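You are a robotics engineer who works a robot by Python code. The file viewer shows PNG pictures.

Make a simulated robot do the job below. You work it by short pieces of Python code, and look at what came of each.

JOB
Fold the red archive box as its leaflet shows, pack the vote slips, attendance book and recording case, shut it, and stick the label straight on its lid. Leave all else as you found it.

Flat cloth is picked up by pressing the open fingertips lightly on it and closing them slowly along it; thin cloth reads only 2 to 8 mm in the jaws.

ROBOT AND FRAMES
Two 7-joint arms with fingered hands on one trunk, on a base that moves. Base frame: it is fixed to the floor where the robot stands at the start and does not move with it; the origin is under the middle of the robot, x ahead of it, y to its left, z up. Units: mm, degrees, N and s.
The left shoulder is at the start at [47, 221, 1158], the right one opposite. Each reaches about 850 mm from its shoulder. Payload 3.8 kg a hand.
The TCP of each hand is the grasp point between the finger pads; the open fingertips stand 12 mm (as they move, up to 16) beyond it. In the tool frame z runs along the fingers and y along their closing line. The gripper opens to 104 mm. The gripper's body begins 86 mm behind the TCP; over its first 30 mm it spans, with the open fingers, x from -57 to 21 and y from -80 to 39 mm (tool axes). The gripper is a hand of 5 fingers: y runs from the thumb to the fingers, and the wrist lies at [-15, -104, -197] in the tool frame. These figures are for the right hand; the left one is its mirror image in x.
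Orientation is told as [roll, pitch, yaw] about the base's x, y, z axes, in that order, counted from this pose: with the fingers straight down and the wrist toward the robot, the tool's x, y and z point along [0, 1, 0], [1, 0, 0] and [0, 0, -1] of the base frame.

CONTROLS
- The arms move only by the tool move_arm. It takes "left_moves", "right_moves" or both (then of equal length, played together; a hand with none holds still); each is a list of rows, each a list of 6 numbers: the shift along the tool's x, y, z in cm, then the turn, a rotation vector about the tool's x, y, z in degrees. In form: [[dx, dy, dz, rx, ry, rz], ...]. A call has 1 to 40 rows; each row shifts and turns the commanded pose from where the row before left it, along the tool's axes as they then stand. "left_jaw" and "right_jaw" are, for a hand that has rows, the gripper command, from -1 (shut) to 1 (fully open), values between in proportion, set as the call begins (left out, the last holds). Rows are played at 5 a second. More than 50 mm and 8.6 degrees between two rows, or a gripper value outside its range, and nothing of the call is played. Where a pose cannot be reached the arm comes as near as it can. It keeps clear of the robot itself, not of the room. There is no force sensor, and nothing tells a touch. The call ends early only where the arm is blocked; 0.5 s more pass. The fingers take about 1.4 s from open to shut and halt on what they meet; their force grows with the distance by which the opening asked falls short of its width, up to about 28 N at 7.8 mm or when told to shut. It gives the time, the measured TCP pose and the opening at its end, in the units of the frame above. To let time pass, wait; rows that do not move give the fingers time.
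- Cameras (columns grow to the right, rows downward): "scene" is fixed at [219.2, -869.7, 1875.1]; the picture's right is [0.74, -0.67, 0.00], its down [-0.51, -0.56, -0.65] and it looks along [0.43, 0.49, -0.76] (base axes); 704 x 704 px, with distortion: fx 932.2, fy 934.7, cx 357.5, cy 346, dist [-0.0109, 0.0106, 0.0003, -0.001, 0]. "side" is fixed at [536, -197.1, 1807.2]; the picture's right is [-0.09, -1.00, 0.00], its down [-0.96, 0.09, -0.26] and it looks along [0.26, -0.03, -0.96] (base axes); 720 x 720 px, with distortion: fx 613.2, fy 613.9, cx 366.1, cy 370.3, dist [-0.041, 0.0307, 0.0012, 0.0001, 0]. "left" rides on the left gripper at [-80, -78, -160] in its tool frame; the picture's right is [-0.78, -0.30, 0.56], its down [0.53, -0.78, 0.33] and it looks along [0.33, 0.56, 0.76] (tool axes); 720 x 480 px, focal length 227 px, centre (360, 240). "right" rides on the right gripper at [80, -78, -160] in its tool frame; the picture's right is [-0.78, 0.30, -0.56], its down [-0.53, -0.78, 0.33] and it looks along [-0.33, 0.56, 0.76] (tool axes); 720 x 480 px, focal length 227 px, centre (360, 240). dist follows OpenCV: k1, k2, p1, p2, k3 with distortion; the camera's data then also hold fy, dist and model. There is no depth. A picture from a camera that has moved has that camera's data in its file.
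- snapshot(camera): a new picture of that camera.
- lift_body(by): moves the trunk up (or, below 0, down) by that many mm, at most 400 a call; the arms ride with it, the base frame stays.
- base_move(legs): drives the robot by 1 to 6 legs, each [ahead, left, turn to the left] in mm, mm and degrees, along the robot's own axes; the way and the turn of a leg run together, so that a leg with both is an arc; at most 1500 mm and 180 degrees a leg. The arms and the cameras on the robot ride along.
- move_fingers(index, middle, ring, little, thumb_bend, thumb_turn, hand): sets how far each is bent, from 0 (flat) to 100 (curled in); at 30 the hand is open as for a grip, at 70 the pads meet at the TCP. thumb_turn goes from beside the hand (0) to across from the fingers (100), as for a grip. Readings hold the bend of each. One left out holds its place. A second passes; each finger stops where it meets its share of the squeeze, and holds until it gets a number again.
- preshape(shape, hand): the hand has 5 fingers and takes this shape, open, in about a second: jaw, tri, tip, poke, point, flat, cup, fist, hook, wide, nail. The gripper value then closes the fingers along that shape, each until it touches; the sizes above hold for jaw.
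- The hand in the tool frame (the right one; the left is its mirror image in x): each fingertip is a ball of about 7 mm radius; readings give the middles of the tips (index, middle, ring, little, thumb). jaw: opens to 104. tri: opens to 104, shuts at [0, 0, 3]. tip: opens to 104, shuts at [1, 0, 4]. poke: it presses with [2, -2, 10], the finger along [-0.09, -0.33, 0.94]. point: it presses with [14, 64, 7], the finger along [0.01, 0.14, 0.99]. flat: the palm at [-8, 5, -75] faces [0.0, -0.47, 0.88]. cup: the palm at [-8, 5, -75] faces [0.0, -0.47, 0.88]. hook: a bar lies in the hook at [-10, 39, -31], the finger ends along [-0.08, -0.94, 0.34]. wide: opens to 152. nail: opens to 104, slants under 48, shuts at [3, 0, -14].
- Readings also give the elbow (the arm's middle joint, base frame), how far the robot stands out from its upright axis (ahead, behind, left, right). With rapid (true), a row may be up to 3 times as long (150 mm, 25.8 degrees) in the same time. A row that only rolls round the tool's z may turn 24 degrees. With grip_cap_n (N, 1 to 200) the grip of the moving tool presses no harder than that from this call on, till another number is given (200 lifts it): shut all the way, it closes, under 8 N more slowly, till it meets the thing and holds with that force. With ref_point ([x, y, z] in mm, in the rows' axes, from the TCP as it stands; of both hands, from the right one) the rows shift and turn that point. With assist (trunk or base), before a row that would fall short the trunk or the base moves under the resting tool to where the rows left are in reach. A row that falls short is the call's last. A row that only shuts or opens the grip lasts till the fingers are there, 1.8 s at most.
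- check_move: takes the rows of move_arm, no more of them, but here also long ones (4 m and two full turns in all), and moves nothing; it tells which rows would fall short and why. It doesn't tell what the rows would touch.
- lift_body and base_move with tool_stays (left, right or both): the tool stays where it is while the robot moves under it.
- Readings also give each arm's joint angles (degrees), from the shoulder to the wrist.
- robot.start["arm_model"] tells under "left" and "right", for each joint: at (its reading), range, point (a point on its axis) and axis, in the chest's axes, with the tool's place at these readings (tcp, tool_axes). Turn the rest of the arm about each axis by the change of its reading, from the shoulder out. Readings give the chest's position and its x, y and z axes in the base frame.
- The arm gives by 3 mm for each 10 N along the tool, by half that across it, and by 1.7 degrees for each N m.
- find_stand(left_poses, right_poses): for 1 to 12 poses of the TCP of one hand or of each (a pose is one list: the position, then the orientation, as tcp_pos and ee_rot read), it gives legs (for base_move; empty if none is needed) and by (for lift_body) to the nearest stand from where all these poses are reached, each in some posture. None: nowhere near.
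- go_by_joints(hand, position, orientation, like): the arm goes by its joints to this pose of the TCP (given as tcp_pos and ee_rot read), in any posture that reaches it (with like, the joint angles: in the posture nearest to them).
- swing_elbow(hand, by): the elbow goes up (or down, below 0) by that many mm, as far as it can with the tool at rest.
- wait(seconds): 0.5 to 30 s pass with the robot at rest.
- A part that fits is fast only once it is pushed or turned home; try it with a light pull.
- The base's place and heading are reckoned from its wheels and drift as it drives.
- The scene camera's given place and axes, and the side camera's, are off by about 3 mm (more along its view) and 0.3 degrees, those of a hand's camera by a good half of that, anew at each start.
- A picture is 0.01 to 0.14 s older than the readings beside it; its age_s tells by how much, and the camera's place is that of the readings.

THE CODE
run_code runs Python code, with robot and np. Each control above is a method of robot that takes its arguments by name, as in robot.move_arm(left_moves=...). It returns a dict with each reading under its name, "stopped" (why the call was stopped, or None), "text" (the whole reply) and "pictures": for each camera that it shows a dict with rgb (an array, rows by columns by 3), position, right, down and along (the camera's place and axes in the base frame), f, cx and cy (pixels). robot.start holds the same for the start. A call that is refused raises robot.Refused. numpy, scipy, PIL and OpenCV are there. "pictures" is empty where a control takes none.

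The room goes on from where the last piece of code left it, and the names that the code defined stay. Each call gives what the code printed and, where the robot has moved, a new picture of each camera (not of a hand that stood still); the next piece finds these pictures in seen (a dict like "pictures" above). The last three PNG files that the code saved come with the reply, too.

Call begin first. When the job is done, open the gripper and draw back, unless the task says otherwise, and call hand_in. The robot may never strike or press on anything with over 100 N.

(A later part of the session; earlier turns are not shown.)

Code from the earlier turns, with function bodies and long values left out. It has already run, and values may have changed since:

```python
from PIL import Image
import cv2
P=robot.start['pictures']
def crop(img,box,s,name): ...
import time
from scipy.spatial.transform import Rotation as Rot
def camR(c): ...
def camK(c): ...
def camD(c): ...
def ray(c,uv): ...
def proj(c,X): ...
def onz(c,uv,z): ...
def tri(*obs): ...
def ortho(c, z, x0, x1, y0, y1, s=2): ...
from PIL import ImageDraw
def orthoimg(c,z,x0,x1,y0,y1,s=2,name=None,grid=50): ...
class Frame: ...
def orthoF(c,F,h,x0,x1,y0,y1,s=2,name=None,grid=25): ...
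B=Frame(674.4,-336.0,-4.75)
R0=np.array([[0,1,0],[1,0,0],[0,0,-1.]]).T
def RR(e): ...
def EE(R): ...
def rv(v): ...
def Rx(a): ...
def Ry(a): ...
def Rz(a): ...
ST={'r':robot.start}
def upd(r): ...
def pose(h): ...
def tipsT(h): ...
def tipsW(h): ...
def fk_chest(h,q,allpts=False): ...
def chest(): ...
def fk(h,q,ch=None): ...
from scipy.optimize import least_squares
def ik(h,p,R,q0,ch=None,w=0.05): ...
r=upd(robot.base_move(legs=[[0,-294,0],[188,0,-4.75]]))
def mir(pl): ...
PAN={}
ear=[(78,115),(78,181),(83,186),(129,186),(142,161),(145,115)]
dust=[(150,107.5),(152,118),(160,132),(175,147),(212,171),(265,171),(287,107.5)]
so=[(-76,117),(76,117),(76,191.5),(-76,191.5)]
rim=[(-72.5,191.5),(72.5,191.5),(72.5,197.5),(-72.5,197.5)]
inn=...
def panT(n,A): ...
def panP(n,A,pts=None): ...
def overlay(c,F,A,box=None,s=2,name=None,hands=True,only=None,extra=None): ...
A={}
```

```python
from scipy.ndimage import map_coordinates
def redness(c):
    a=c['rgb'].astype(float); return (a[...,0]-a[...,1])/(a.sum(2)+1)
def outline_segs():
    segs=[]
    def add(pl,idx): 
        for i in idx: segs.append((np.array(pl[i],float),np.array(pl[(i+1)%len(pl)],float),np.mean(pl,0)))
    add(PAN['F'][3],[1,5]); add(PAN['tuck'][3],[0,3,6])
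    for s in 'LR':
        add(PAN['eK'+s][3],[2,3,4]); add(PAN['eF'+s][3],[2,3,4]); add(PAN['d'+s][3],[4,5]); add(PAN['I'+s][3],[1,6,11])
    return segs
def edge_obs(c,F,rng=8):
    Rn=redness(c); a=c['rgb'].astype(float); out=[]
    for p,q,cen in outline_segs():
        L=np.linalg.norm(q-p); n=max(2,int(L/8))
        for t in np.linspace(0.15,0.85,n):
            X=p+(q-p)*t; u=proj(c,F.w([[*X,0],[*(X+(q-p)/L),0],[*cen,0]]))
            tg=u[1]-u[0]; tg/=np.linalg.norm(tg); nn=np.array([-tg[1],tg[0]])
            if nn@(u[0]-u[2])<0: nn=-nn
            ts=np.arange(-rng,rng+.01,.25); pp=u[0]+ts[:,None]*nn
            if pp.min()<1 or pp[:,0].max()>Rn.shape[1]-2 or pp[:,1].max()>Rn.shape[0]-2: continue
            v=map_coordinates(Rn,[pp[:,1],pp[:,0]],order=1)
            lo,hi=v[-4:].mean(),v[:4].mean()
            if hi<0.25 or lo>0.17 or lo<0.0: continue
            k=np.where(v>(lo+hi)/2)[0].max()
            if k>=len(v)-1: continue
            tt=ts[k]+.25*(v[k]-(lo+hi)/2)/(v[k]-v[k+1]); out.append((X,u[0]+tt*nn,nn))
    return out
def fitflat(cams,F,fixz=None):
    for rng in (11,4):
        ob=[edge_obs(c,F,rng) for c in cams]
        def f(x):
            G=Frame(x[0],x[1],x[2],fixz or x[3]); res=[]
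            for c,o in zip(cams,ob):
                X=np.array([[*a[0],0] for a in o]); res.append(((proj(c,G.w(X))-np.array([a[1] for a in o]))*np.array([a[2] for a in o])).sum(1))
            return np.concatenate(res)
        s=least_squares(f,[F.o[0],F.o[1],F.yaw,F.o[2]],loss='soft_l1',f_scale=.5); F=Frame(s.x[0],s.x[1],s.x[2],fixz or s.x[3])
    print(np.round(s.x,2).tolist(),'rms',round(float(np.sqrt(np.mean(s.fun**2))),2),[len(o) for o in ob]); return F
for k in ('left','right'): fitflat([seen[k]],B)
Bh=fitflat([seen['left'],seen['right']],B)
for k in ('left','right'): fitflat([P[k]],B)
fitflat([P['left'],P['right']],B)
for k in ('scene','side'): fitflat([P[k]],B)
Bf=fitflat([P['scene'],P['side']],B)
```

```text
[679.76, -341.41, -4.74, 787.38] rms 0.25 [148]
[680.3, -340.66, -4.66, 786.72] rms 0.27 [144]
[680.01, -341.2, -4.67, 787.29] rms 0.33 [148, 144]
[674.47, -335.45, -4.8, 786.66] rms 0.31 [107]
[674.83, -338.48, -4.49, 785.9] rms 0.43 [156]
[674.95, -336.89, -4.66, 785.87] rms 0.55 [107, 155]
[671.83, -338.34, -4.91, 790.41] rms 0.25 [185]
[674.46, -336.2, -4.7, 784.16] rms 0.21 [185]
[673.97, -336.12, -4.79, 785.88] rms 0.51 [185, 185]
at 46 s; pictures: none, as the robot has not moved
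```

```python
B=Frame(680.0,-341.1,-4.68,786.8)
CAL={}
def recal(k,pic,Fold,Fnew):
    Rd=Fnew.R@Fold.R.T
    c0=dict(pic); c0['position']=Fnew.w(Fold.l(pic['position']))
    for a in ('right','down','along'): c0[a]=Rd@pic[a]
    ob=edge_obs(c0,Fnew,4); X=Fnew.w(np.array([[*a[0],0] for a in ob])); U=np.array([a[1] for a in ob]); N=np.array([a[2] for a in ob])
    def mk(x):
        c=dict(c0); c['position']=c0['position']+x[:3]
        for a in ('right','down','along'): c[a]=rv(x[3:])@c0[a]
        return c
    s=least_squares(lambda x:np.r_[((proj(mk(x),X)-U)*N).sum(1)/.6,x[:3]/3.5,x[3:]/.3],np.zeros(6),loss='soft_l1')
    c=mk(s.x); print(k,np.round(s.x,2).tolist()); CAL[k]={a:c[a] for a in ('position','right','down','along')}
for k in ('scene','side'): recal(k,P[k],Bf,B)
def cam(k,pic=None):
    c=dict(pic if pic is not None else seen[k]); c.update(CAL.get(k,{})); return c
def snap(k):
    r=robot.snapshot(camera=k); return cam(k,r['pictures'][k])
CMD={h:pose(h) for h in ('left','right')}
def sync(h=None):
    for hh in ([h] if h else ['left','right']): CMD[hh]=pose(hh)
def interp(a,b,n):
    d=Rot.from_matrix(a[1].T@b[1]).as_rotvec()
    return [(a[0]+(b[0]-a[0])*t,a[1]@Rot.from_rotvec(d*t).as_matrix()) for t in np.arange(1,n+1)/n]
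def nsteps(a,b,mm,deg):
    return max(1,int(np.ceil(max(np.linalg.norm(b[0]-a[0])/mm,np.degrees(Rot.from_matrix(a[1].T@b[1]).magnitude())/deg)-1e-6)))
def torows(a,seq):
    rows=[]
    for b in seq:
        rows.append([*(a[1].T@(b[0]-a[0])/10),*np.degrees(Rot.from_matrix(a[1].T@b[1]).as_rotvec())]); a=b
    return [[float(v) for v in r] for r in rows]
def expand(W,mm,deg):
    hs=list(W); seq={h:[] for h in hs}; cur={h:CMD[h] for h in hs}
    for i in range(len(W[hs[0]])):
        n=max(nsteps(cur[h],W[h][i],mm,deg) for h in hs)
        for h in hs: seq[h]+=interp(cur[h],W[h][i],n); cur[h]=W[h][i]
    return seq
def err(h):
    p,R=pose(h); return B.R.T@(p-CMD[h][0]),B.R.T@np.degrees(Rot.from_matrix(R@CMD[h][1].T).as_rotvec())
def go(left=None,right=None,mm=25,deg=6,lj=None,rj=None,quiet=False,**kw):
    W={h:(w if isinstance(w,list) else [w]) for h,w in (('left',left),('right',right)) if w is not None}
    seq=expand(W,mm,deg); n=len(next(iter(seq.values())))
    for i in range(0,n,40):
        a=dict(kw)
        for h in W: a[h+'_moves']=torows(CMD[h],seq[h][i:i+40])
        if lj is not None: a['left_jaw']=lj
        if rj is not None: a['right_jaw']=rj
        r=upd(robot.move_arm(**a))
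        for h in W: CMD[h]=seq[h][i:i+40][-1]
        if r['stopped']: 
            print(r['text'][:600]); 
            for h in W: sync(h)
            raise RuntimeError('stopped')
    if not quiet:
        for h in W: print(h,'tcp(box)',B.l(pose(h)[0]),'err',*err(h),'q',np.round(ST['r'][h+'_joint angles']).astype(int))
    return r
def chk(left=None,right=None):
    a={}
    for h,w in (('left',left),('right',right)):
        if w is not None: a[h+'_moves']=torows(CMD[h],w if isinstance(w,list) else [w])
    t=robot.check_move(**a)['text']; print(t); return t
def PB(pt,Rb,tip=(0,0,0),F=None):
    # pose that puts tool point tip at box-frame point pt, with box-frame rotation Rb (applied on R0)
    F=F or B; R=F.R@Rb@R0; return (F.w(pt)-R@np.array(tip,float),R)
def shape(s,h,t=0.8):
    upd(robot.preshape(shape=s,hand=h)); r=upd(robot.wait(seconds=t)); return r
def fing(h,t=0,**k):
    r=upd(robot.move_fingers(hand=h,**k))
    if t: r=upd(robot.wait(seconds=t))
    return r
def tipsB(h): return B.l(tipsW(h))
shape('nail','right'); shape('nail','left')
go(left=PB([60,150,160],np.eye(3)),right=PB([75,0,190],Rz(15)),rj=-0.5,lj=-0.5)
upd(robot.wait(seconds=1)); print(tipsT('right'),ST['r']['right_finger_gap'],ST['r']['right_bend'])
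```

```text
scene [2.21, 2.47, -4.36, -0.05, -0.04, 0.1]
side [1.01, 1.43, 1.88, -0.06, 0.07, -0.1]
left tcp(box) [ 60.5 150.1 156.2] err [ 0.5  0.1 -3.8] [-0.1  0.3 -0.2] q [ 39  31 -36 101  24 -81  37]
right tcp(box) [ 76.9  -1.8 190.1] err [ 1.9 -1.8  0.1] [ 0.1  0.1 -0. ] q [ 52  12 -47  87  24 -81  32]
[[  2.1  19.8 -14.2]
 [ -8.8  -4.5 -47.2]
 [-23.6  -6.7 -56.7]
 [-36.6  -7.9 -61.9]
 [  2.3 -20.7 -14. ]] 26.7 [71.0, 93.0, 95.0, 96.0, 50.0, 100.0]
at 54 s; pictures: scene, right, left, side
```

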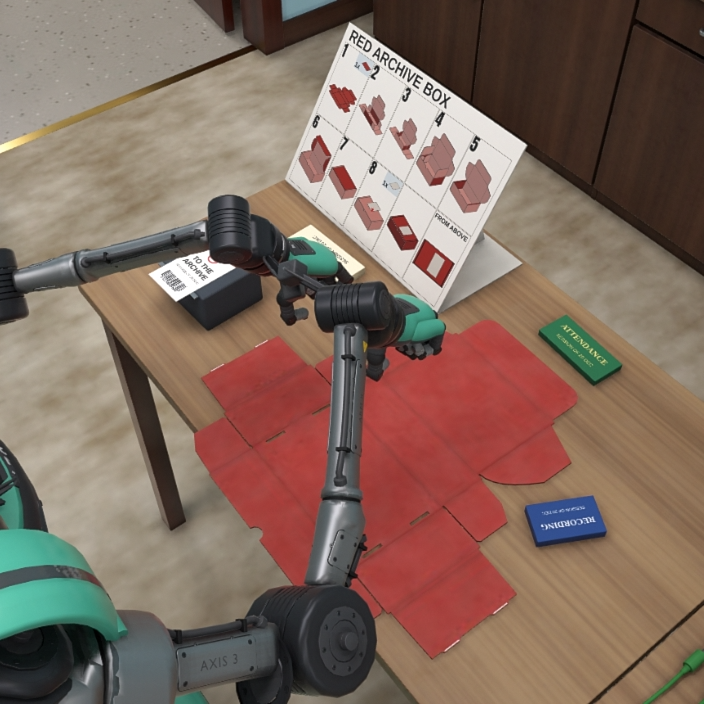

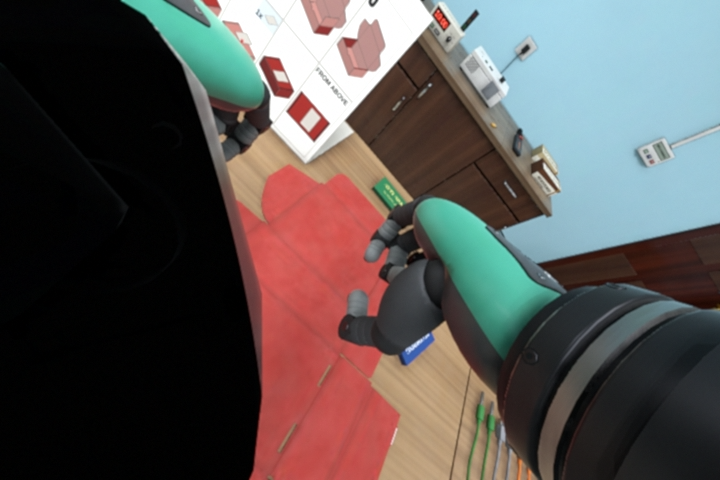

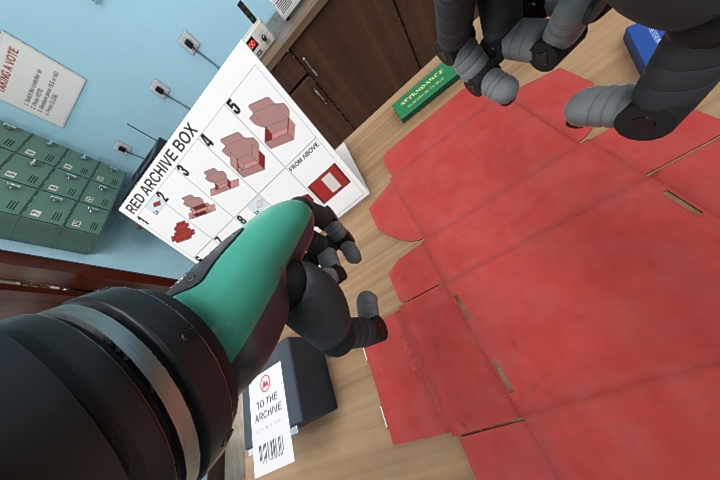

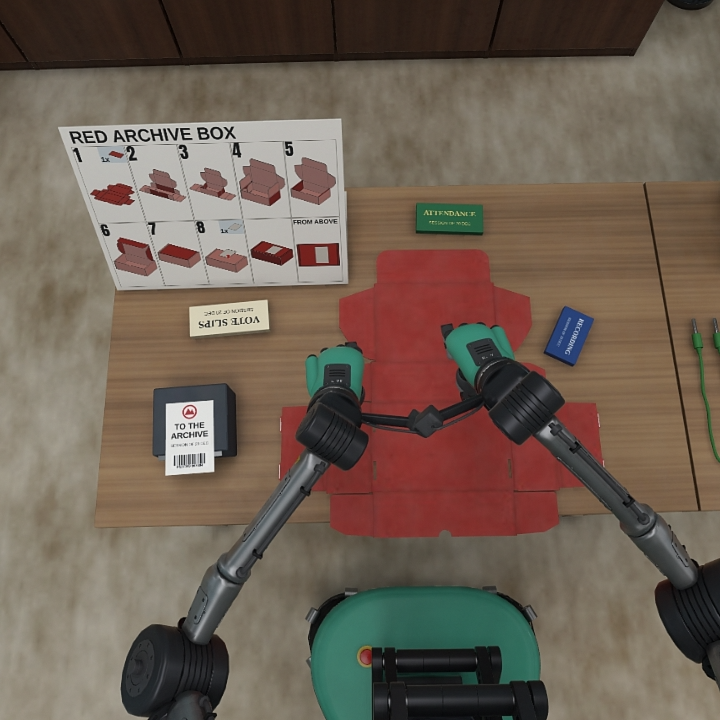

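```python
overlay(cam('left'),None,A,(420,0,720,160),4,'a.png')
overlay(cam('right'),None,A,(310,180,470,370),5,'b.png')
go(right=PB([60,-100,200],Rz(0)))
go(left=PB([60,150,160],np.eye(3)))
```

```text
right tcp(box) [  60.2 -101.2  200.6] err [ 0.2 -1.2  0.6] [ 0.1 -0.3  0.1] q [ 47  23 -42 100  22 -89  42]
left tcp(box) [ 60.4 150.1 156.4] err [ 0.4  0.1 -3.6] [-0.1  0.2 -0.2] q [ 39  31 -36 101  24 -81  37]
at 55 s; pictures: scene, right, side, a.png, b.png
```

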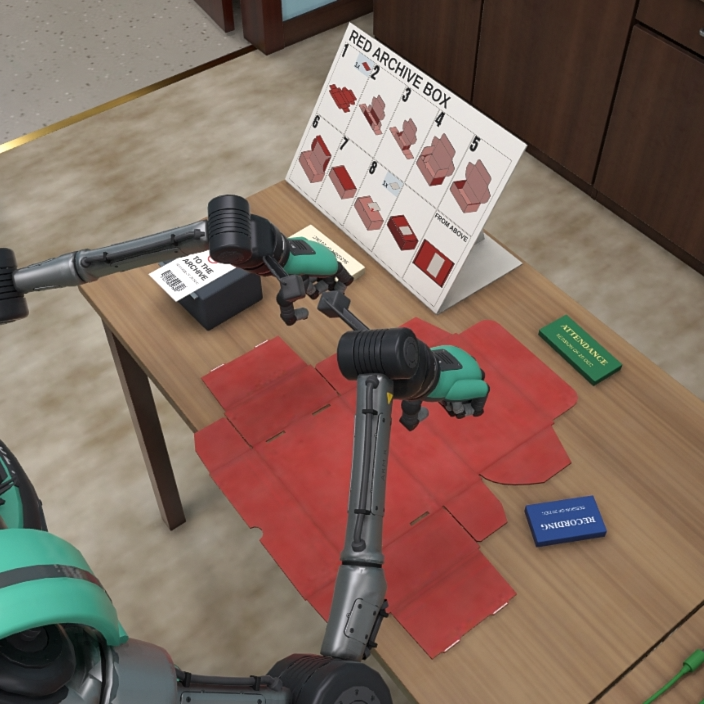

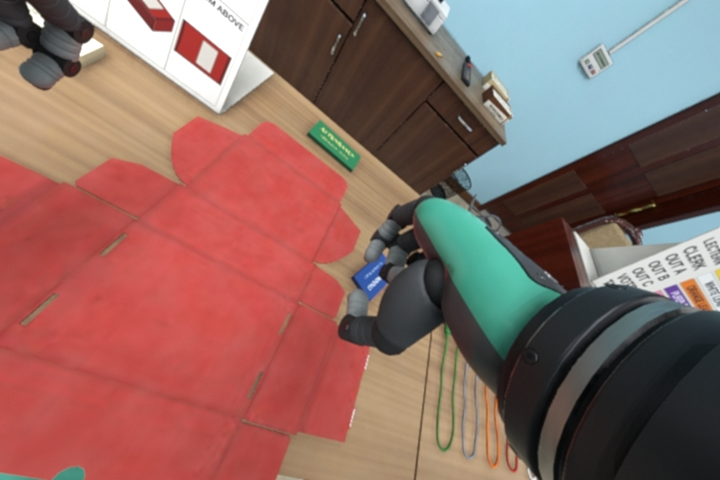

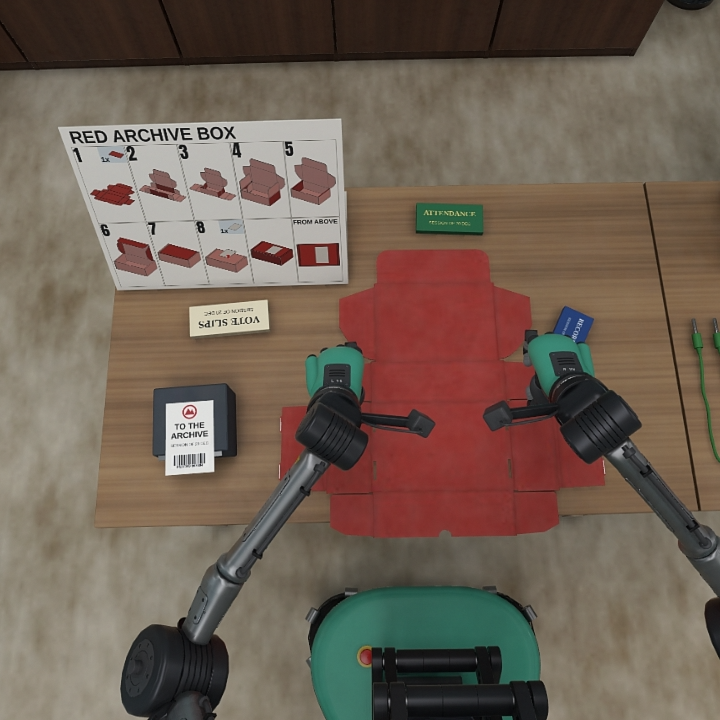

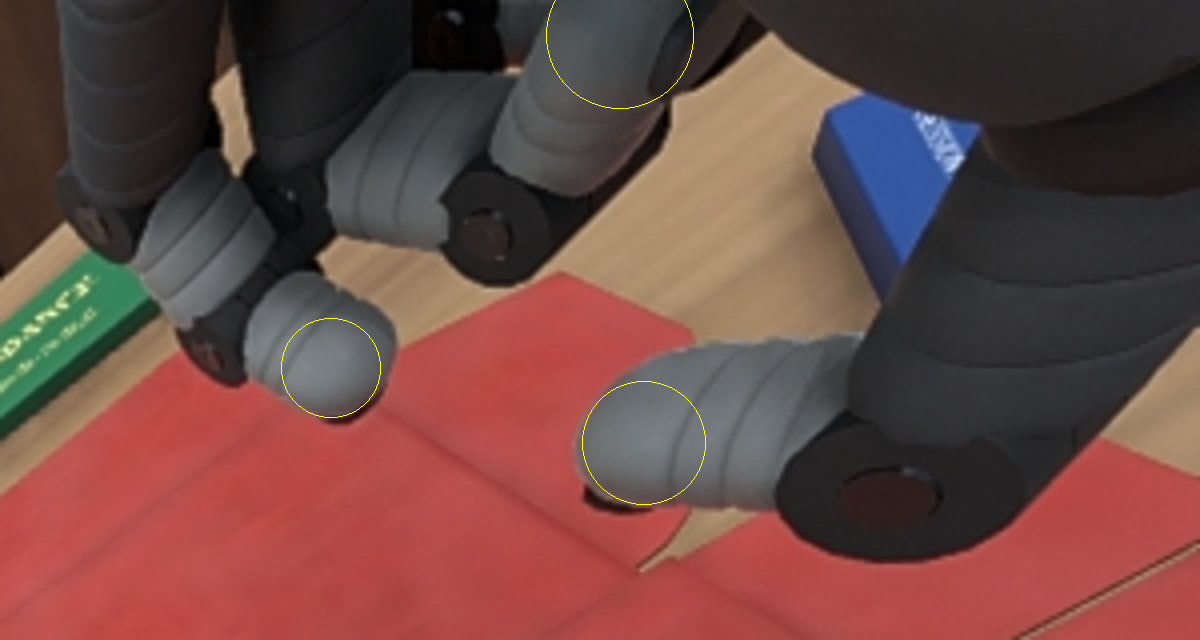

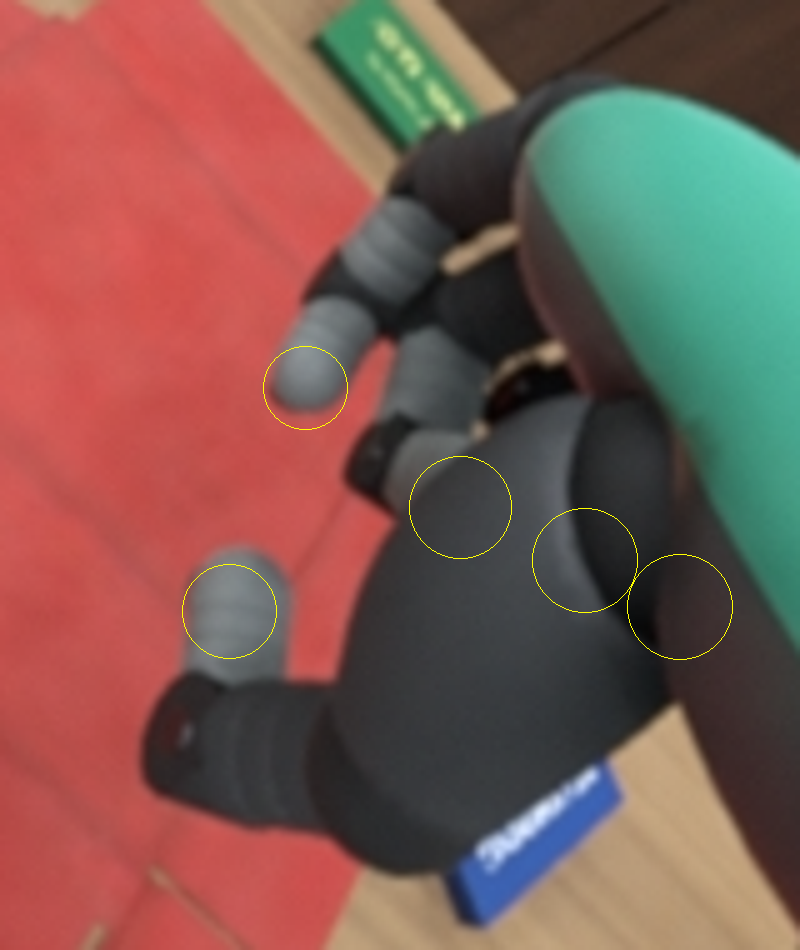

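```python
def resync(h,k=0.7):
    p,R=pose(h); CMD[h]=(CMD[h][0]+k*(p-CMD[h][0]),CMD[h][1]@Rot.from_rotvec(k*Rot.from_matrix(CMD[h][1].T@R).as_rotvec()).as_matrix())
resync('left',1.0)
shape('jaw','left',0.5); shape('flat','right')
print(tipsT('right'))
MID=np.array([-10,106,-19.])
pl=PB([25,35,60],Rz(-80)); pr=PB([-170,-20,60],Ry(-20),MID)
chk(left=pl,right=pr)
```

```text
[[ 11.4  96.5 -24.6]
 [-10.1 106.3 -20.3]
 [-33.5  98.8 -23.1]
 [-54.5  75.9 -36.3]
 [ 42.4  56.1 -46.4]]
every row is in reach
left fingertips at the last pose, as now bent (base frame): [[709.0, -366.0, 845.0], [726.0, -366.0, 844.0], [742.0, -366.0, 848.0], [757.0, -360.0, 866.0], [703.0, -250.0, 847.0]]
right fingertips at the last pose, as now bent (base frame): [[500.0, -324.0, 849.0], [509.0, -347.0, 848.0], [498.0, -369.0, 849.0], [472.0, -389.0, 853.0], [457.0, -291.0, 857.0]]
at 60 s; pictures: scene, right, left, side
```

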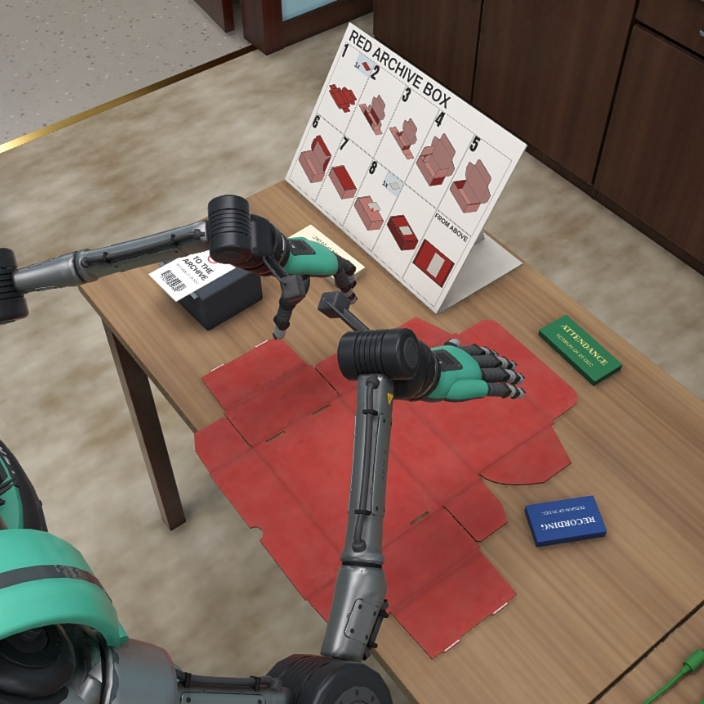

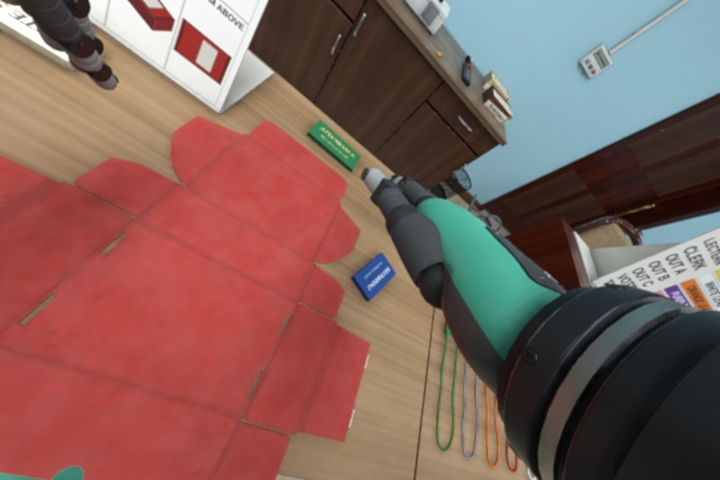

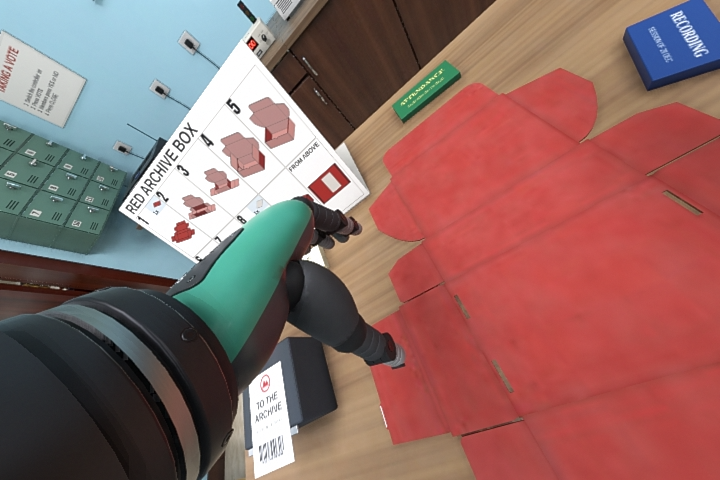

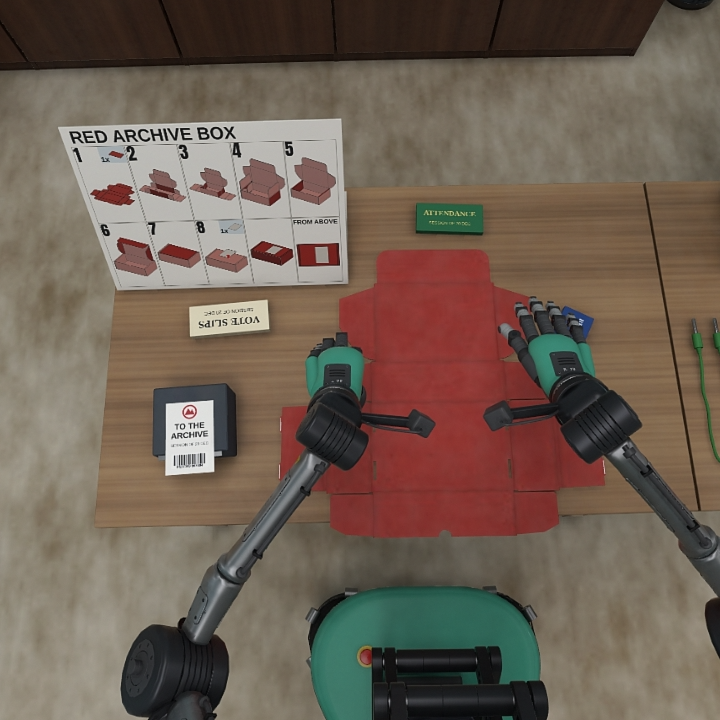

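```python
go(right=[PB([-120,-80,120],Rz(15)@Ry(-20),MID),PB([-175,-50,60],Rz(15)@Ry(-20),MID)],mm=35)
go(left=PB([25,35,40],Rz(-80)),mm=30)
resync('left')
def descend(h,pt,Rb,zs,tip=(0,0,0),thr=None):
    for z in zs:
        go(**{h:PB([pt[0],pt[1],z],Rb,tip)},quiet=True,mm=8)
        e=err(h)[0]; print(z,e,tipsB(h)[:,2])
        if thr and e[2]>thr: break
descend('left',[25,35],Rz(-80),[22,17,15,13,11,9,7],thr=2.5)
```

```text
right tcp(box) [-268.4  -63.4    5.9] err [-0.9  1.   0. ] [-0.   0.1 -0. ] q [-13  47 -65 129 -54 -58  80]
left tcp(box) [26.5 34.6 42.3] err [ 1.5 -0.4  2.3] [ 0.1 -0.2 -0.1] q [ 46  21 -48  70  72 -66 -54]
22 [ 0.4  0.8 -1.4] [17.6 16.3 20.1 39.4 19.5]
17 [-0.5  1.1 -0.2] [13.9 12.6 16.4 35.7 15.6]
15 [0.6 0.5 0.1] [12.1 10.8 14.6 33.9 14. ]
13 [ 0.2  1.8 -1. ] [ 9.   7.7 11.5 30.8 10.9]
11 [-0.8  1.2 -0.3] [ 7.7  6.4 10.2 29.5  9.6]
9 [0.  1.3 0. ] [ 6.1  4.8  8.6 27.9  7.8]
7 [ 1.1 -0.1  1.7] [ 5.8  4.5  8.3 27.6  7.5]
at 74 s; pictures: scene, right, left, side
```

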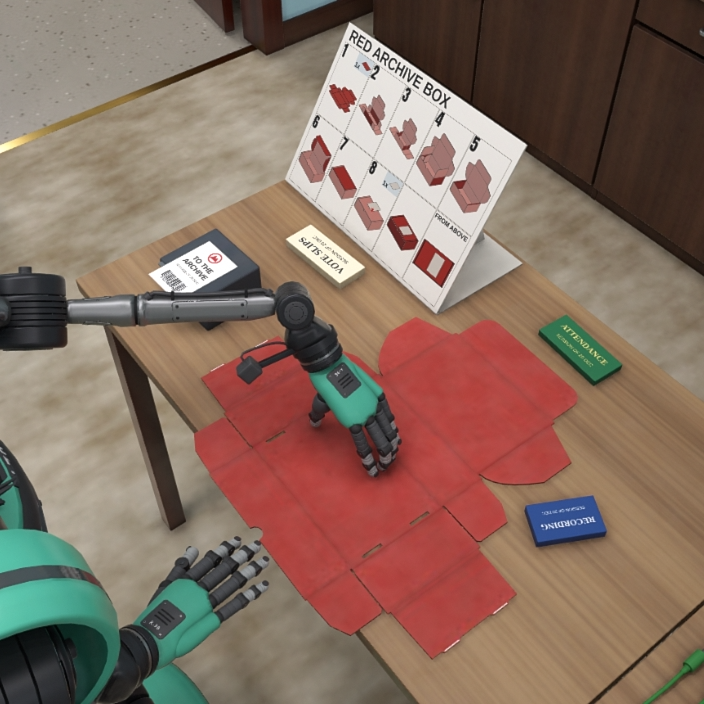

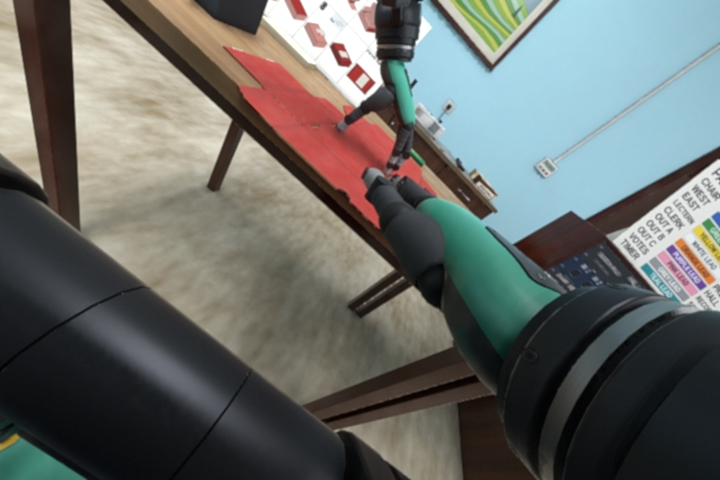

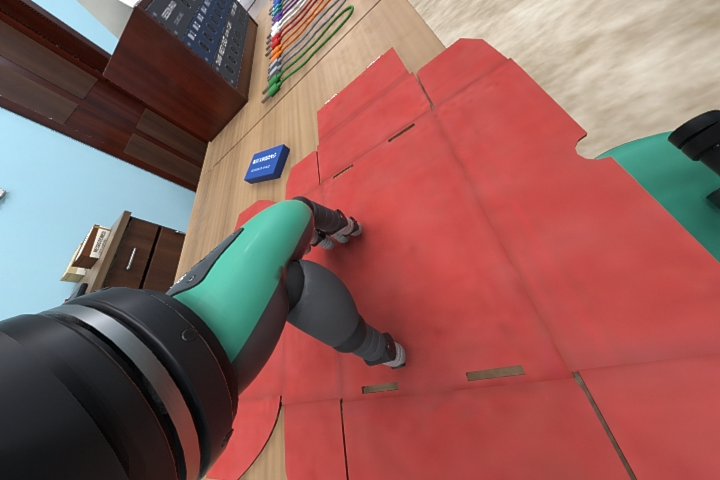

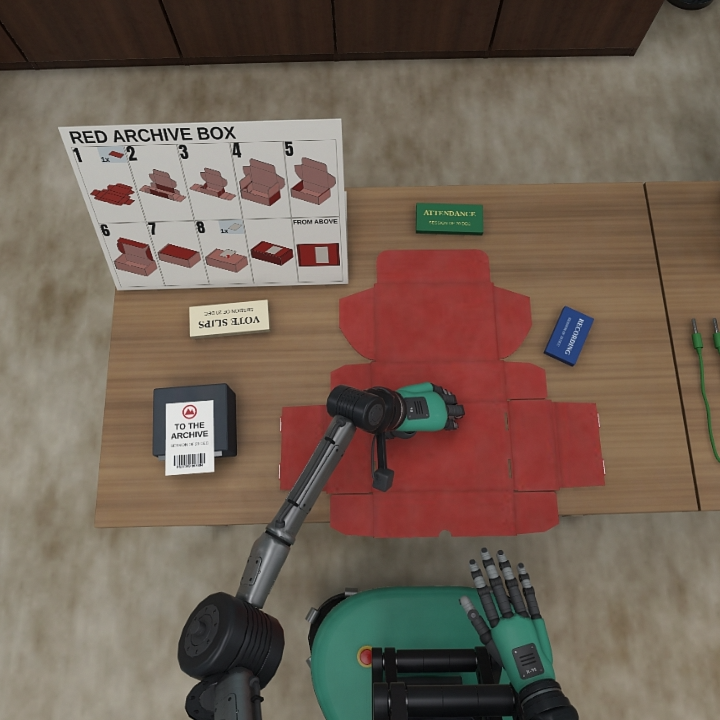

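```python
descend('left',[25,35],Rz(-80),[5])
def Fpt(phi,r,y,off=9.0):
    a=np.radians(phi); return [-74.5-r*np.cos(a)-off*np.sin(a),y,-1+r*np.sin(a)-off*np.cos(a)]
Rb=Rz(10)@Ry(-26)
go(right=[PB([-172,-45,-18],Rb,MID),PB([-134,-45,-18],Rb,MID)],mm=15)
print(tipsB('right'))
go(right=[PB(Fpt(a,59,-45),Rz(10)@Ry(-26+a*0.2),MID) for a in (0,10,20,30,45)],mm=8)
print(err('left'))
```

```text
5 [2.1 0.5 1.2] [ 3.7  2.5  6.2 25.5  4.6]
right tcp(box) [-267.5  -60.3   -0.9] err [-46.1 -10.1  80.6] [-1.   5.6  5. ] q [-13  46 -65 128 -55 -57  81]
[[-191.2  -28.3   55.7]
 [-175.3  -46.4   55. ]
 [-177.   -71.    54.9]
 [-196.8  -98.1   59.3]
 [-241.6  -11.7   63. ]]
right tcp(box) [-258.9  -62.1   68.1] err [-40.2 -10.3  82.9] [-0.9  5.5  4.7] q [ -8  47 -61 143 -32 -70  63]
(array([2.5, 0.5, 1. ]), array([-0.3, -0.4,  0.2]))
at 81 s; pictures: scene, right, side
```

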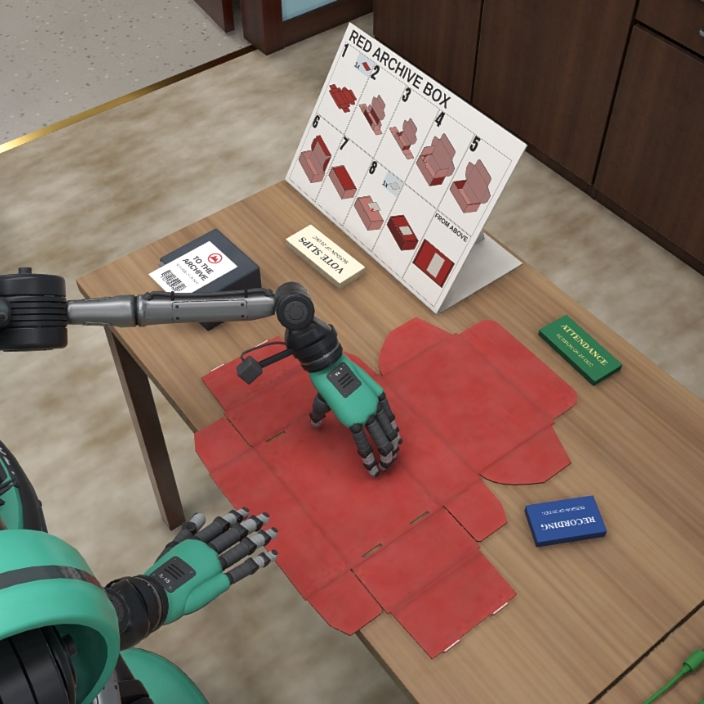

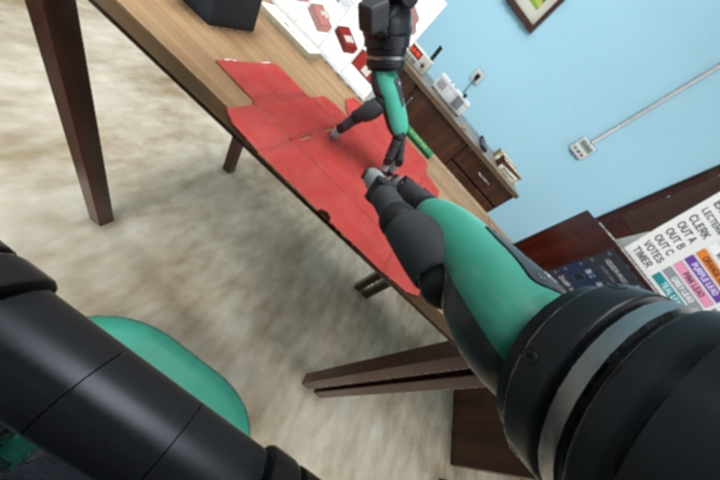

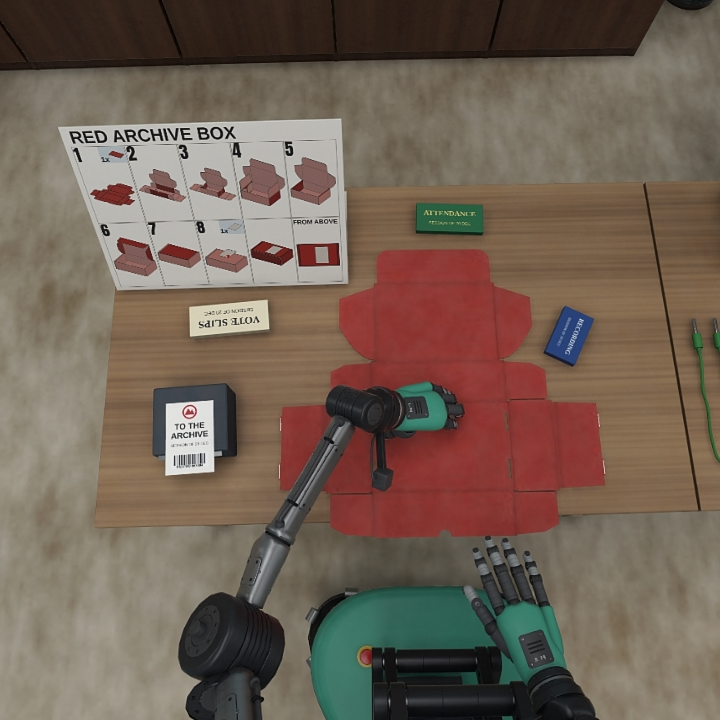

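```python
sync('right')
print(ST['r']['text'][:400])
def go(left=None,right=None,mm=25,deg=6,lj=None,rj=None,quiet=False,check=True,tol=10,**kw):
    W={h:(w if isinstance(w,list) else [w]) for h,w in (('left',left),('right',right)) if w is not None}
    seq=expand(W,mm,deg); n=len(next(iter(seq.values())))
    for i in range(0,n,40):
        a={}
        for h in W: a[h+'_moves']=torows(CMD[h],seq[h][i:i+40])
        if check:
            t=robot.check_move(**a)['text']
            if not t.startswith('every row is in reach'): print(t[:900]); raise RuntimeError('not in reach')
        a.update(kw)
        if lj is not None: a['left_jaw']=lj
        if rj is not None: a['right_jaw']=rj
        r=upd(robot.move_arm(**a))
        for h in W: CMD[h]=seq[h][i:i+40][-1]
        head=r['text'].split('time_s')[0].strip()
        if head: print('NOTE:',head)
        bad=[h for h in W if np.linalg.norm(err(h)[0])>tol]
        if r['stopped'] or bad:
            print(r['text'][-400:]); 
            for h in W: print(h,err(h)); sync(h)
            raise RuntimeError('stopped or short')
    if not quiet:
        for h in W: print(h,'tcp(box)',B.l(pose(h)[0]),'err',*err(h),'q',np.round(ST['r'][h+'_joint angles']).astype(int))
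    return r
for yaw,pit,y in ((10,-26,-45),(35,-20,-60),(50,-20,-70),(20,-5,-60)):
    print(yaw,pit); Rb=Rz(yaw)@Ry(pit); chk(right=[PB([-172,y,60],Rb,MID),PB([-172,y,-18],Rb,MID),PB([-134,y,-18],Rb,MID)])
```

```text
time_s: 81.1
left_tcp_pos: [710.3, -308.0, 792.8]
left_ee_rot: [0.3, -0.4, -84.5]
left_finger_gap: 96.5
left_shape: jaw
left_bend: [31.0, 29.0, 30.0, 31.0, 35.0, 97.0]
left_fingertips: [[-5.8, 57.7, 2.8], [10.4, 59.9, 3.9], [26.4, 59.2, 0.4], [42.9, 56.4, -18.8], [0.0, -59.3, 1.3]]
left_joint angles: [43.8, 18.9, -48.0, 64.3, 72.0, -62.8, -58.9]
left_elbow: [435.8, -30.2, 1043.1]
right_tcp_pos: [4
10 -26
right hand would fall short: row 1, 2, 3 (row 1: the arm would meet the robot's body; short by 15.0 mm and 3.0 degrees; the last pose is in reach with the trunk moved by -100.0 mm; with assist the robot looks for a place from which the rows are in reach)
right fingertips at the last pose, as now bent (base frame): [[530.0, -355.0, 768.0], [543.0, -376.0, 768.0], [537.0, -400.0, 769.0], [514.0, -424.0, 770.0], [483.0, -332.0, 771.0]]
35 -20
every row is in reach
right fingertips at the last pose, as now bent (base frame): [[522.0, -378.0, 770.0], [542.0, -391.0, 769.0], [546.0, -416.0, 770.0], [536.0, -447.0, 774.0], [469.0, -376.0, 777.0]]
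50 -20
every row is in reach
right fingertips at the last pose, as now bent (base frame): [[518.0, -394.0, 770.0], [542.0, -401.0, 769.0], [552.0, -424.0, 770.0], [550.0, -457.0, 774.0], [467.0, -405.0, 777.0]]
20 -5
every row is in reach
right fingertips at the last pose, as now bent (base frame): [[527.0, -373.0, 773.0], [543.0, -391.0, 769.0], [541.0, -416.0, 772.0], [524.0, -443.0, 782.0], [480.0, -356.0, 791.0]]
at 85 s; pictures: scene, side
```

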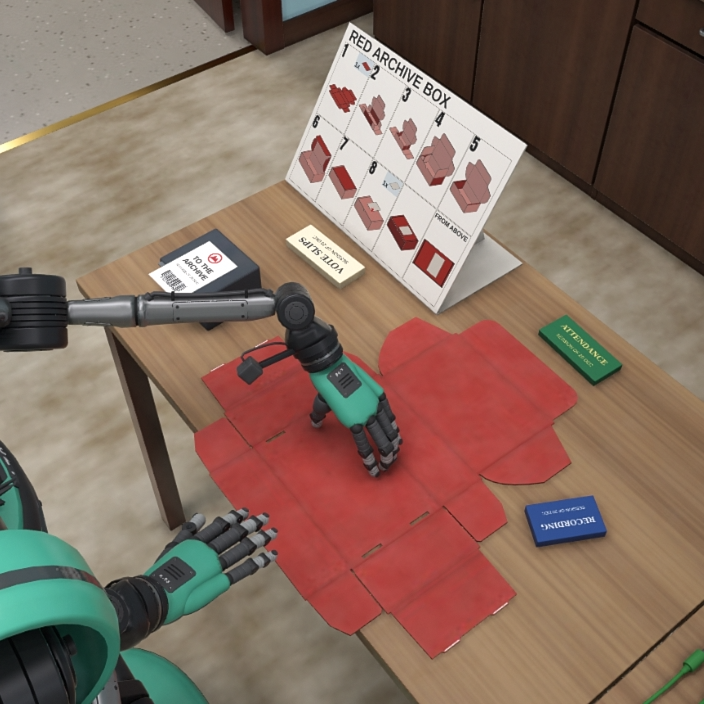

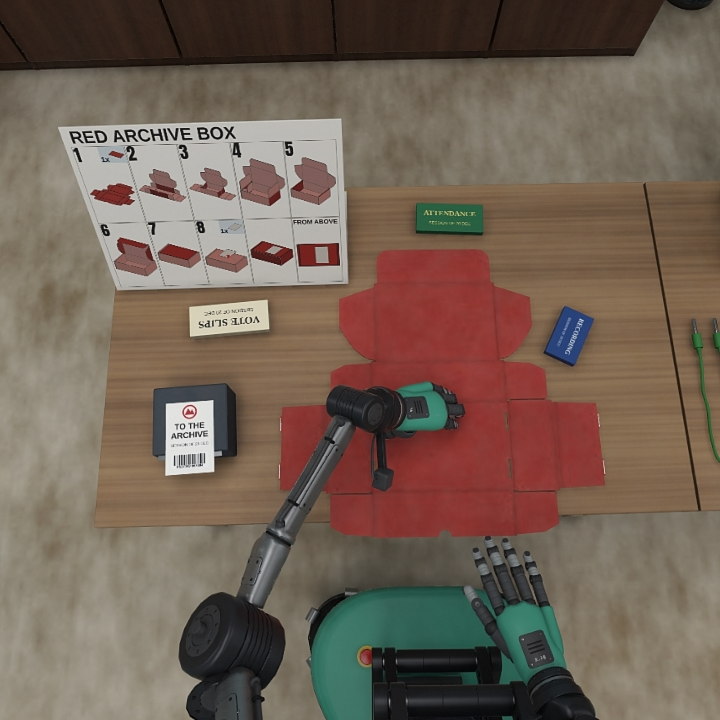

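```python
Rb=Rz(28)@Ry(-18)
go(right=[PB([-175,-55,70],Rb,MID),PB([-175,-55,-18],Rb,MID)],mm=20)
resync('right')
go(right=[PB([-136,-50,-18],Rb,MID)],mm=12)
print(tipsB('right'))
go(right=[PB(Fpt(a,60,-50),Rz(28)@Ry(-18+a*0.15),MID) for a in (0,10,20,30,45)],mm=8)
print(err('left'))
```

```text
right tcp(box) [-261.7  -91.4  -69.2] err [ 1.8 -0.6 -0.4] [-0.1 -0.2  0. ] q [-12  51 -61 116 -56 -35  86]
right tcp(box) [-224.2  -87.2  -70.3] err [ 0.3 -1.4 -1.5] [-0.2 -0.1  0. ] q [ -6  49 -60 114 -47 -33  80]
[[-155.4  -37.4  -17.1]
 [-135.9  -51.4  -18.1]
 [-134.2  -75.2  -18.4]
 [-144.9 -106.5  -12.1]
 [-208.   -32.4   -8.2]]
right tcp(box) [-217.1  -90.7   -5.2] err [-0.6 -2.5 -0.9] [-0.1  0.4 -0.2] q [  4  56 -64 129 -20 -46  63]
(array([ 3.7, -1.4,  6.4]), array([ 0.3, -0.5,  0.3]))
at 94 s; pictures: scene, right, left, side
```

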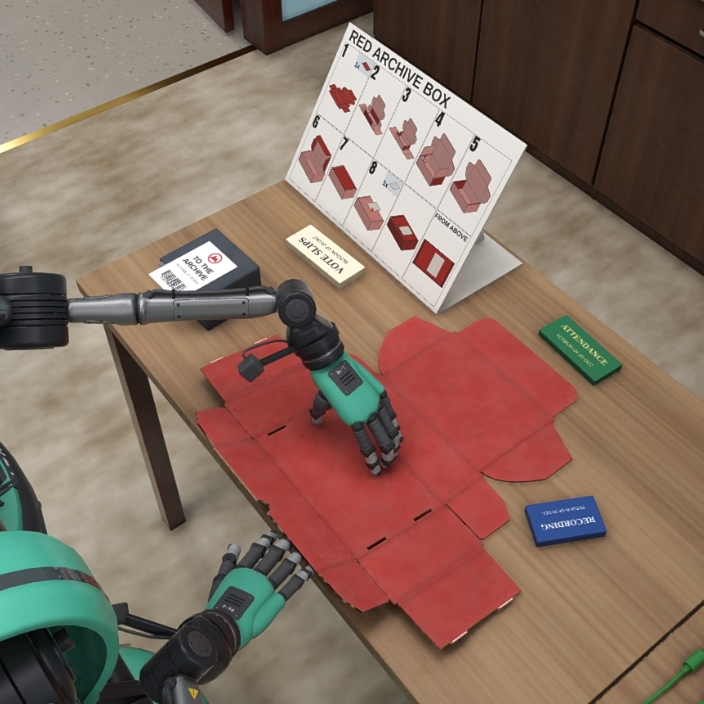

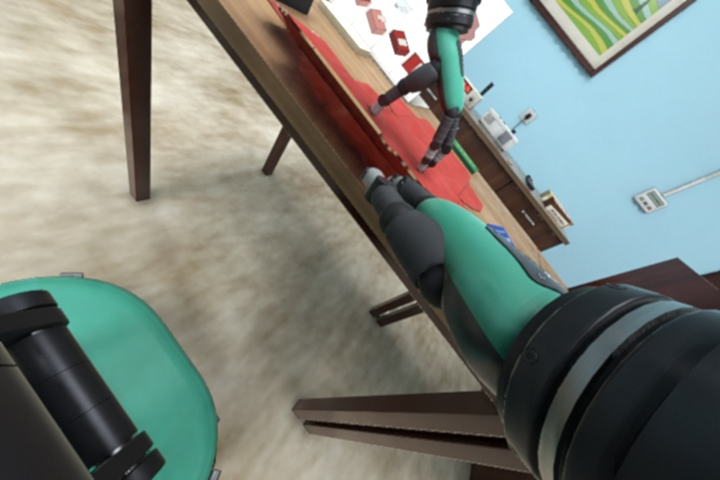

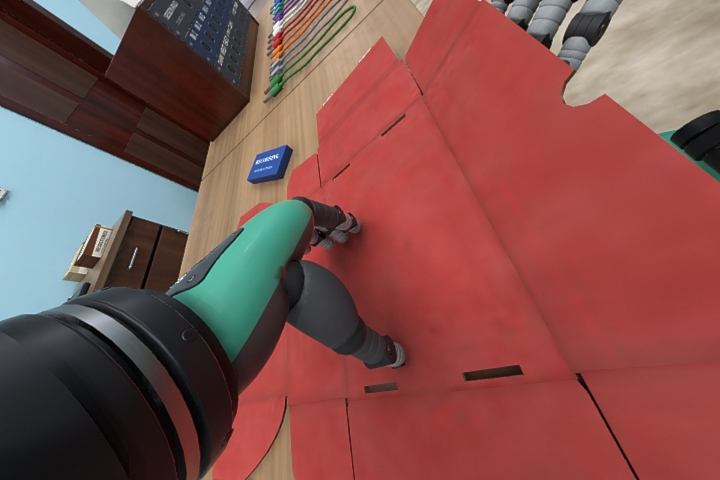

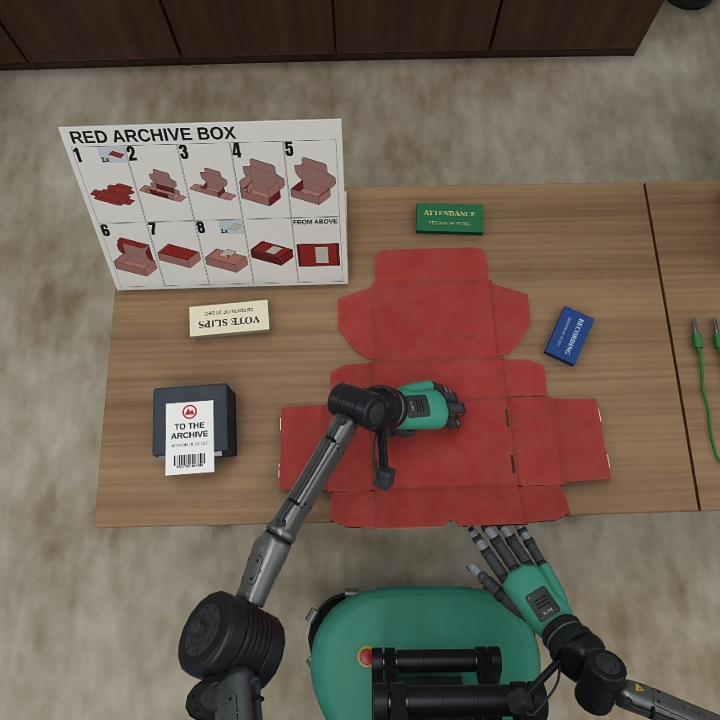

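```python
from matplotlib.path import Path as MPath
```

```text
Traceback (most recent call last):
  File "code19", line 2, in <module>
    from matplotlib.path import Path as MPath
ModuleNotFoundError: No module named 'matplotlib'
at 94 s; pictures: none, as the robot has not moved
```

```python
class Frame6(Frame):
    def __init__(s,x,y,yaw,z,roll=0,pitch=0):
        s.o=np.array([x,y,z],float); s.yaw=yaw; s.R=Rz(yaw)@Ry(pitch)@Rx(roll)
def inpoly(pts,poly):
    poly=np.array(poly,float); x,y=pts[:,0],pts[:,1]; ins=np.zeros(len(pts),bool)
    for (a,b),(c,d) in zip(poly,np.roll(poly,-1,0)):
        if b!=d: ins^=((b>y)!=(d>y))&(x<(c-a)*(y-b)/(d-b)+a)
    return ins
SAMP={}
for n,(par,hp,ax,pl) in PAN.items():
    L=[]
    if n[0]=='r': continue
    pl=np.array(pl,float)
    for a,b in zip(pl,np.roll(pl,-1,0)):
        l=np.linalg.norm(b-a)
        if l<14: continue
        for t in np.linspace(.12,.88,max(2,int(l/9))): L.append((*(a+(b-a)*t),*((b-a)/l)))
    SAMP[n]=np.array(L)
def mkstate(s):
    return Frame6(s['x'],s['y'],s['yaw'],s['z'],s.get('roll',0),s.get('pitch',0)),s
def visible(o,X,s,own):
    F,A=mkstate(s); ol=F.l(o); Xl=F.l(X); vis=np.ones(len(X),bool)
    for n in PAN:
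        if n==own: continue
        Ti=np.linalg.inv(panT(n,A)); a=Ti[:3,:3]@ol+Ti[:3,3]; b=Xl@Ti[:3,:3].T+Ti[:3,3]
        t=a[2]/(a[2]-b[:,2]+1e-9); hit=a+(b-a)*t[:,None]
        vis&=~((t>0)&((1-t)*np.linalg.norm(b-a,axis=1)>4)&inpoly(hit,PAN[n][3]))
    return vis
def classify(c):
    a=cv2.GaussianBlur(c['rgb'].astype(np.float32),(0,0),0.6); R_,G_,B_=a[...,0],a[...,1],a[...,2]; sm=a.sum(2)+1
    red=((R_-G_)/sm>0.2)&(R_>35)
    wood=((R_-G_)/sm>0.015)&((G_-B_)/sm>0.035)&(sm>150)
    return a,red,wood
def findedges(c,s,rng,pans=None):
    F,A=mkstate(s); a,red,wood=classify(c); H,W=red.shape; out=[]
    ts=np.arange(-rng-2,rng+2.01,.5)
    for n in (pans or SAMP):
        if n not in SAMP: continue
        sp=SAMP[n]; X=F.w(panP(n,A,sp[:,:2])); X2=F.w(panP(n,A,sp[:,:2]+sp[:,2:]))
        ok=visible(c['position'],X,s,n)&((X-c['position'])@c['along']>30)
        u=proj(c,X); tg=proj(c,X2)-u; ln=np.linalg.norm(tg,axis=1); tg/=ln[:,None]+1e-9; nn=np.c_[-tg[:,1],tg[:,0]]
        for i in np.where(ok&(ln>0.15))[0]:
            pp=u[i]+ts[:,None]*nn[i]
            if pp.min()<1 or pp[:,0].max()>W-2 or pp[:,1].max()>H-2: continue
            v=np.stack([map_coordinates(a[...,k],[pp[:,1],pp[:,0]],order=1) for k in range(3)],1)
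            g=np.linalg.norm(v[2:]-v[:-2],axis=1); g[:3]=0; g[-3:]=0; k=int(g.argmax())
            if g[k]<7: continue
            e=[pp[max(k+1-4,0)],pp[min(k+1+4,len(pp)-1)]]; ij=[(int(round(q[1])),int(round(q[0]))) for q in e]
            rd=[red[q] for q in ij]; wd=[wood[q] for q in ij]
            if not(any(rd) and all(r_ or w_ for r_,w_ in zip(rd,wd))): continue
            dn=g[k-1]-2*g[k]+g[k+1]; sub=0.5*(g[k-1]-g[k+1])/dn if (dn<0 and g[k-1]>0 and g[k+1]>0) else 0
            out.append((n,sp[i,:2],u[i]+(ts[k+1]+.5*sub)*nn[i],nn[i],min(1,g[k]/20)))
    return out
def fit(s,free,cams,rngs=(8,5,3,2),pans=None,verbose=True):
    s=dict(s); [s.setdefault(k,0.) for k in free]
    for rng in rngs:
        ob=[]
        for c in cams:
            o=findedges(c,s,rng,pans)
            for n in set(q[0] for q in o):
                oo=[q for q in o if q[0]==n]; ob.append((c,n,np.array([q[1] for q in oo]),np.array([q[2] for q in oo]),np.array([q[3] for q in oo]),np.array([q[4] for q in oo])))
        x0=np.array([s[k] for k in free],float)
        def f(x):
            t=dict(s); t.update(zip(free,x)); F,A=mkstate(t)
            return np.concatenate([w*((proj(c,F.w(panP(n,A,X)))-U)*N).sum(1) for c,n,X,U,N,w in ob]+[(x-x0)*0.03])
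        r=least_squares(f,x0,loss='cauchy',f_scale=max(.6,rng/4),max_nfev=15); s.update(zip(free,r.x))
    if verbose: print({k:round(float(s[k]),1) for k in free},'med',round(float(np.median(np.abs(r.fun))),2),'n',len(r.fun))
    return s
def cams(*ks): return [snap(k) for k in (ks or ('scene','side','left','right'))]
def show(s,c,box=None,sc=2,name='a.png',**k):
    F,A=mkstate(s); return overlay(c,F,A,box,sc,name,**k)
def autobox(c,s,m=25):
    F,A=mkstate(s); u=proj(c,F.w(np.concatenate([panP(n,A) for n in PAN]))); H,W=c['rgb'].shape[:2]
    return (int(max(0,u[:,0].min()-m)),int(max(0,u[:,1].min()-m)),int(min(W,u[:,0].max()+m)),int(min(H,u[:,1].max()+m)))
def show2(s,cs,name='a.png',h=700,lines=True):
    ims=[]
    for c in cs:
        b=autobox(c,s); F,A=mkstate(s); ims.append(overlay(c,F if lines else None,A,b,h/(b[3]-b[1]),hands=lines))
    o=Image.new('RGB',(sum(i.width for i in ims),h)); x=0
    for i in ims: o.paste(i,(x,0)); x+=i.width
    o.save(name)
s0=dict(x=683,y=-341.,yaw=-4.3,z=786.8+9,pitch=7,F=20,K=7)
cs=[cam(k) for k in ('scene','side','left')]
t=time.time()
s1=fit(s0,['x','y','yaw','z','roll','pitch','F','K','SL','SR','lid'],cs,rngs=(10,8,5,3,2)); print(time.time()-t)
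show2(s1,cs[:2])
```

```text
{'x': 684.8, 'y': -341.6, 'yaw': -3.8, 'z': 791.6, 'roll': -0.2, 'pitch': 9.3, 'F': 20.4, 'K': 14.0, 'SL': 1.6, 'SR': 0.7, 'lid': -4.7} med 0.47 n 745
11.336707830429077
at 94 s; pictures: a.png
```

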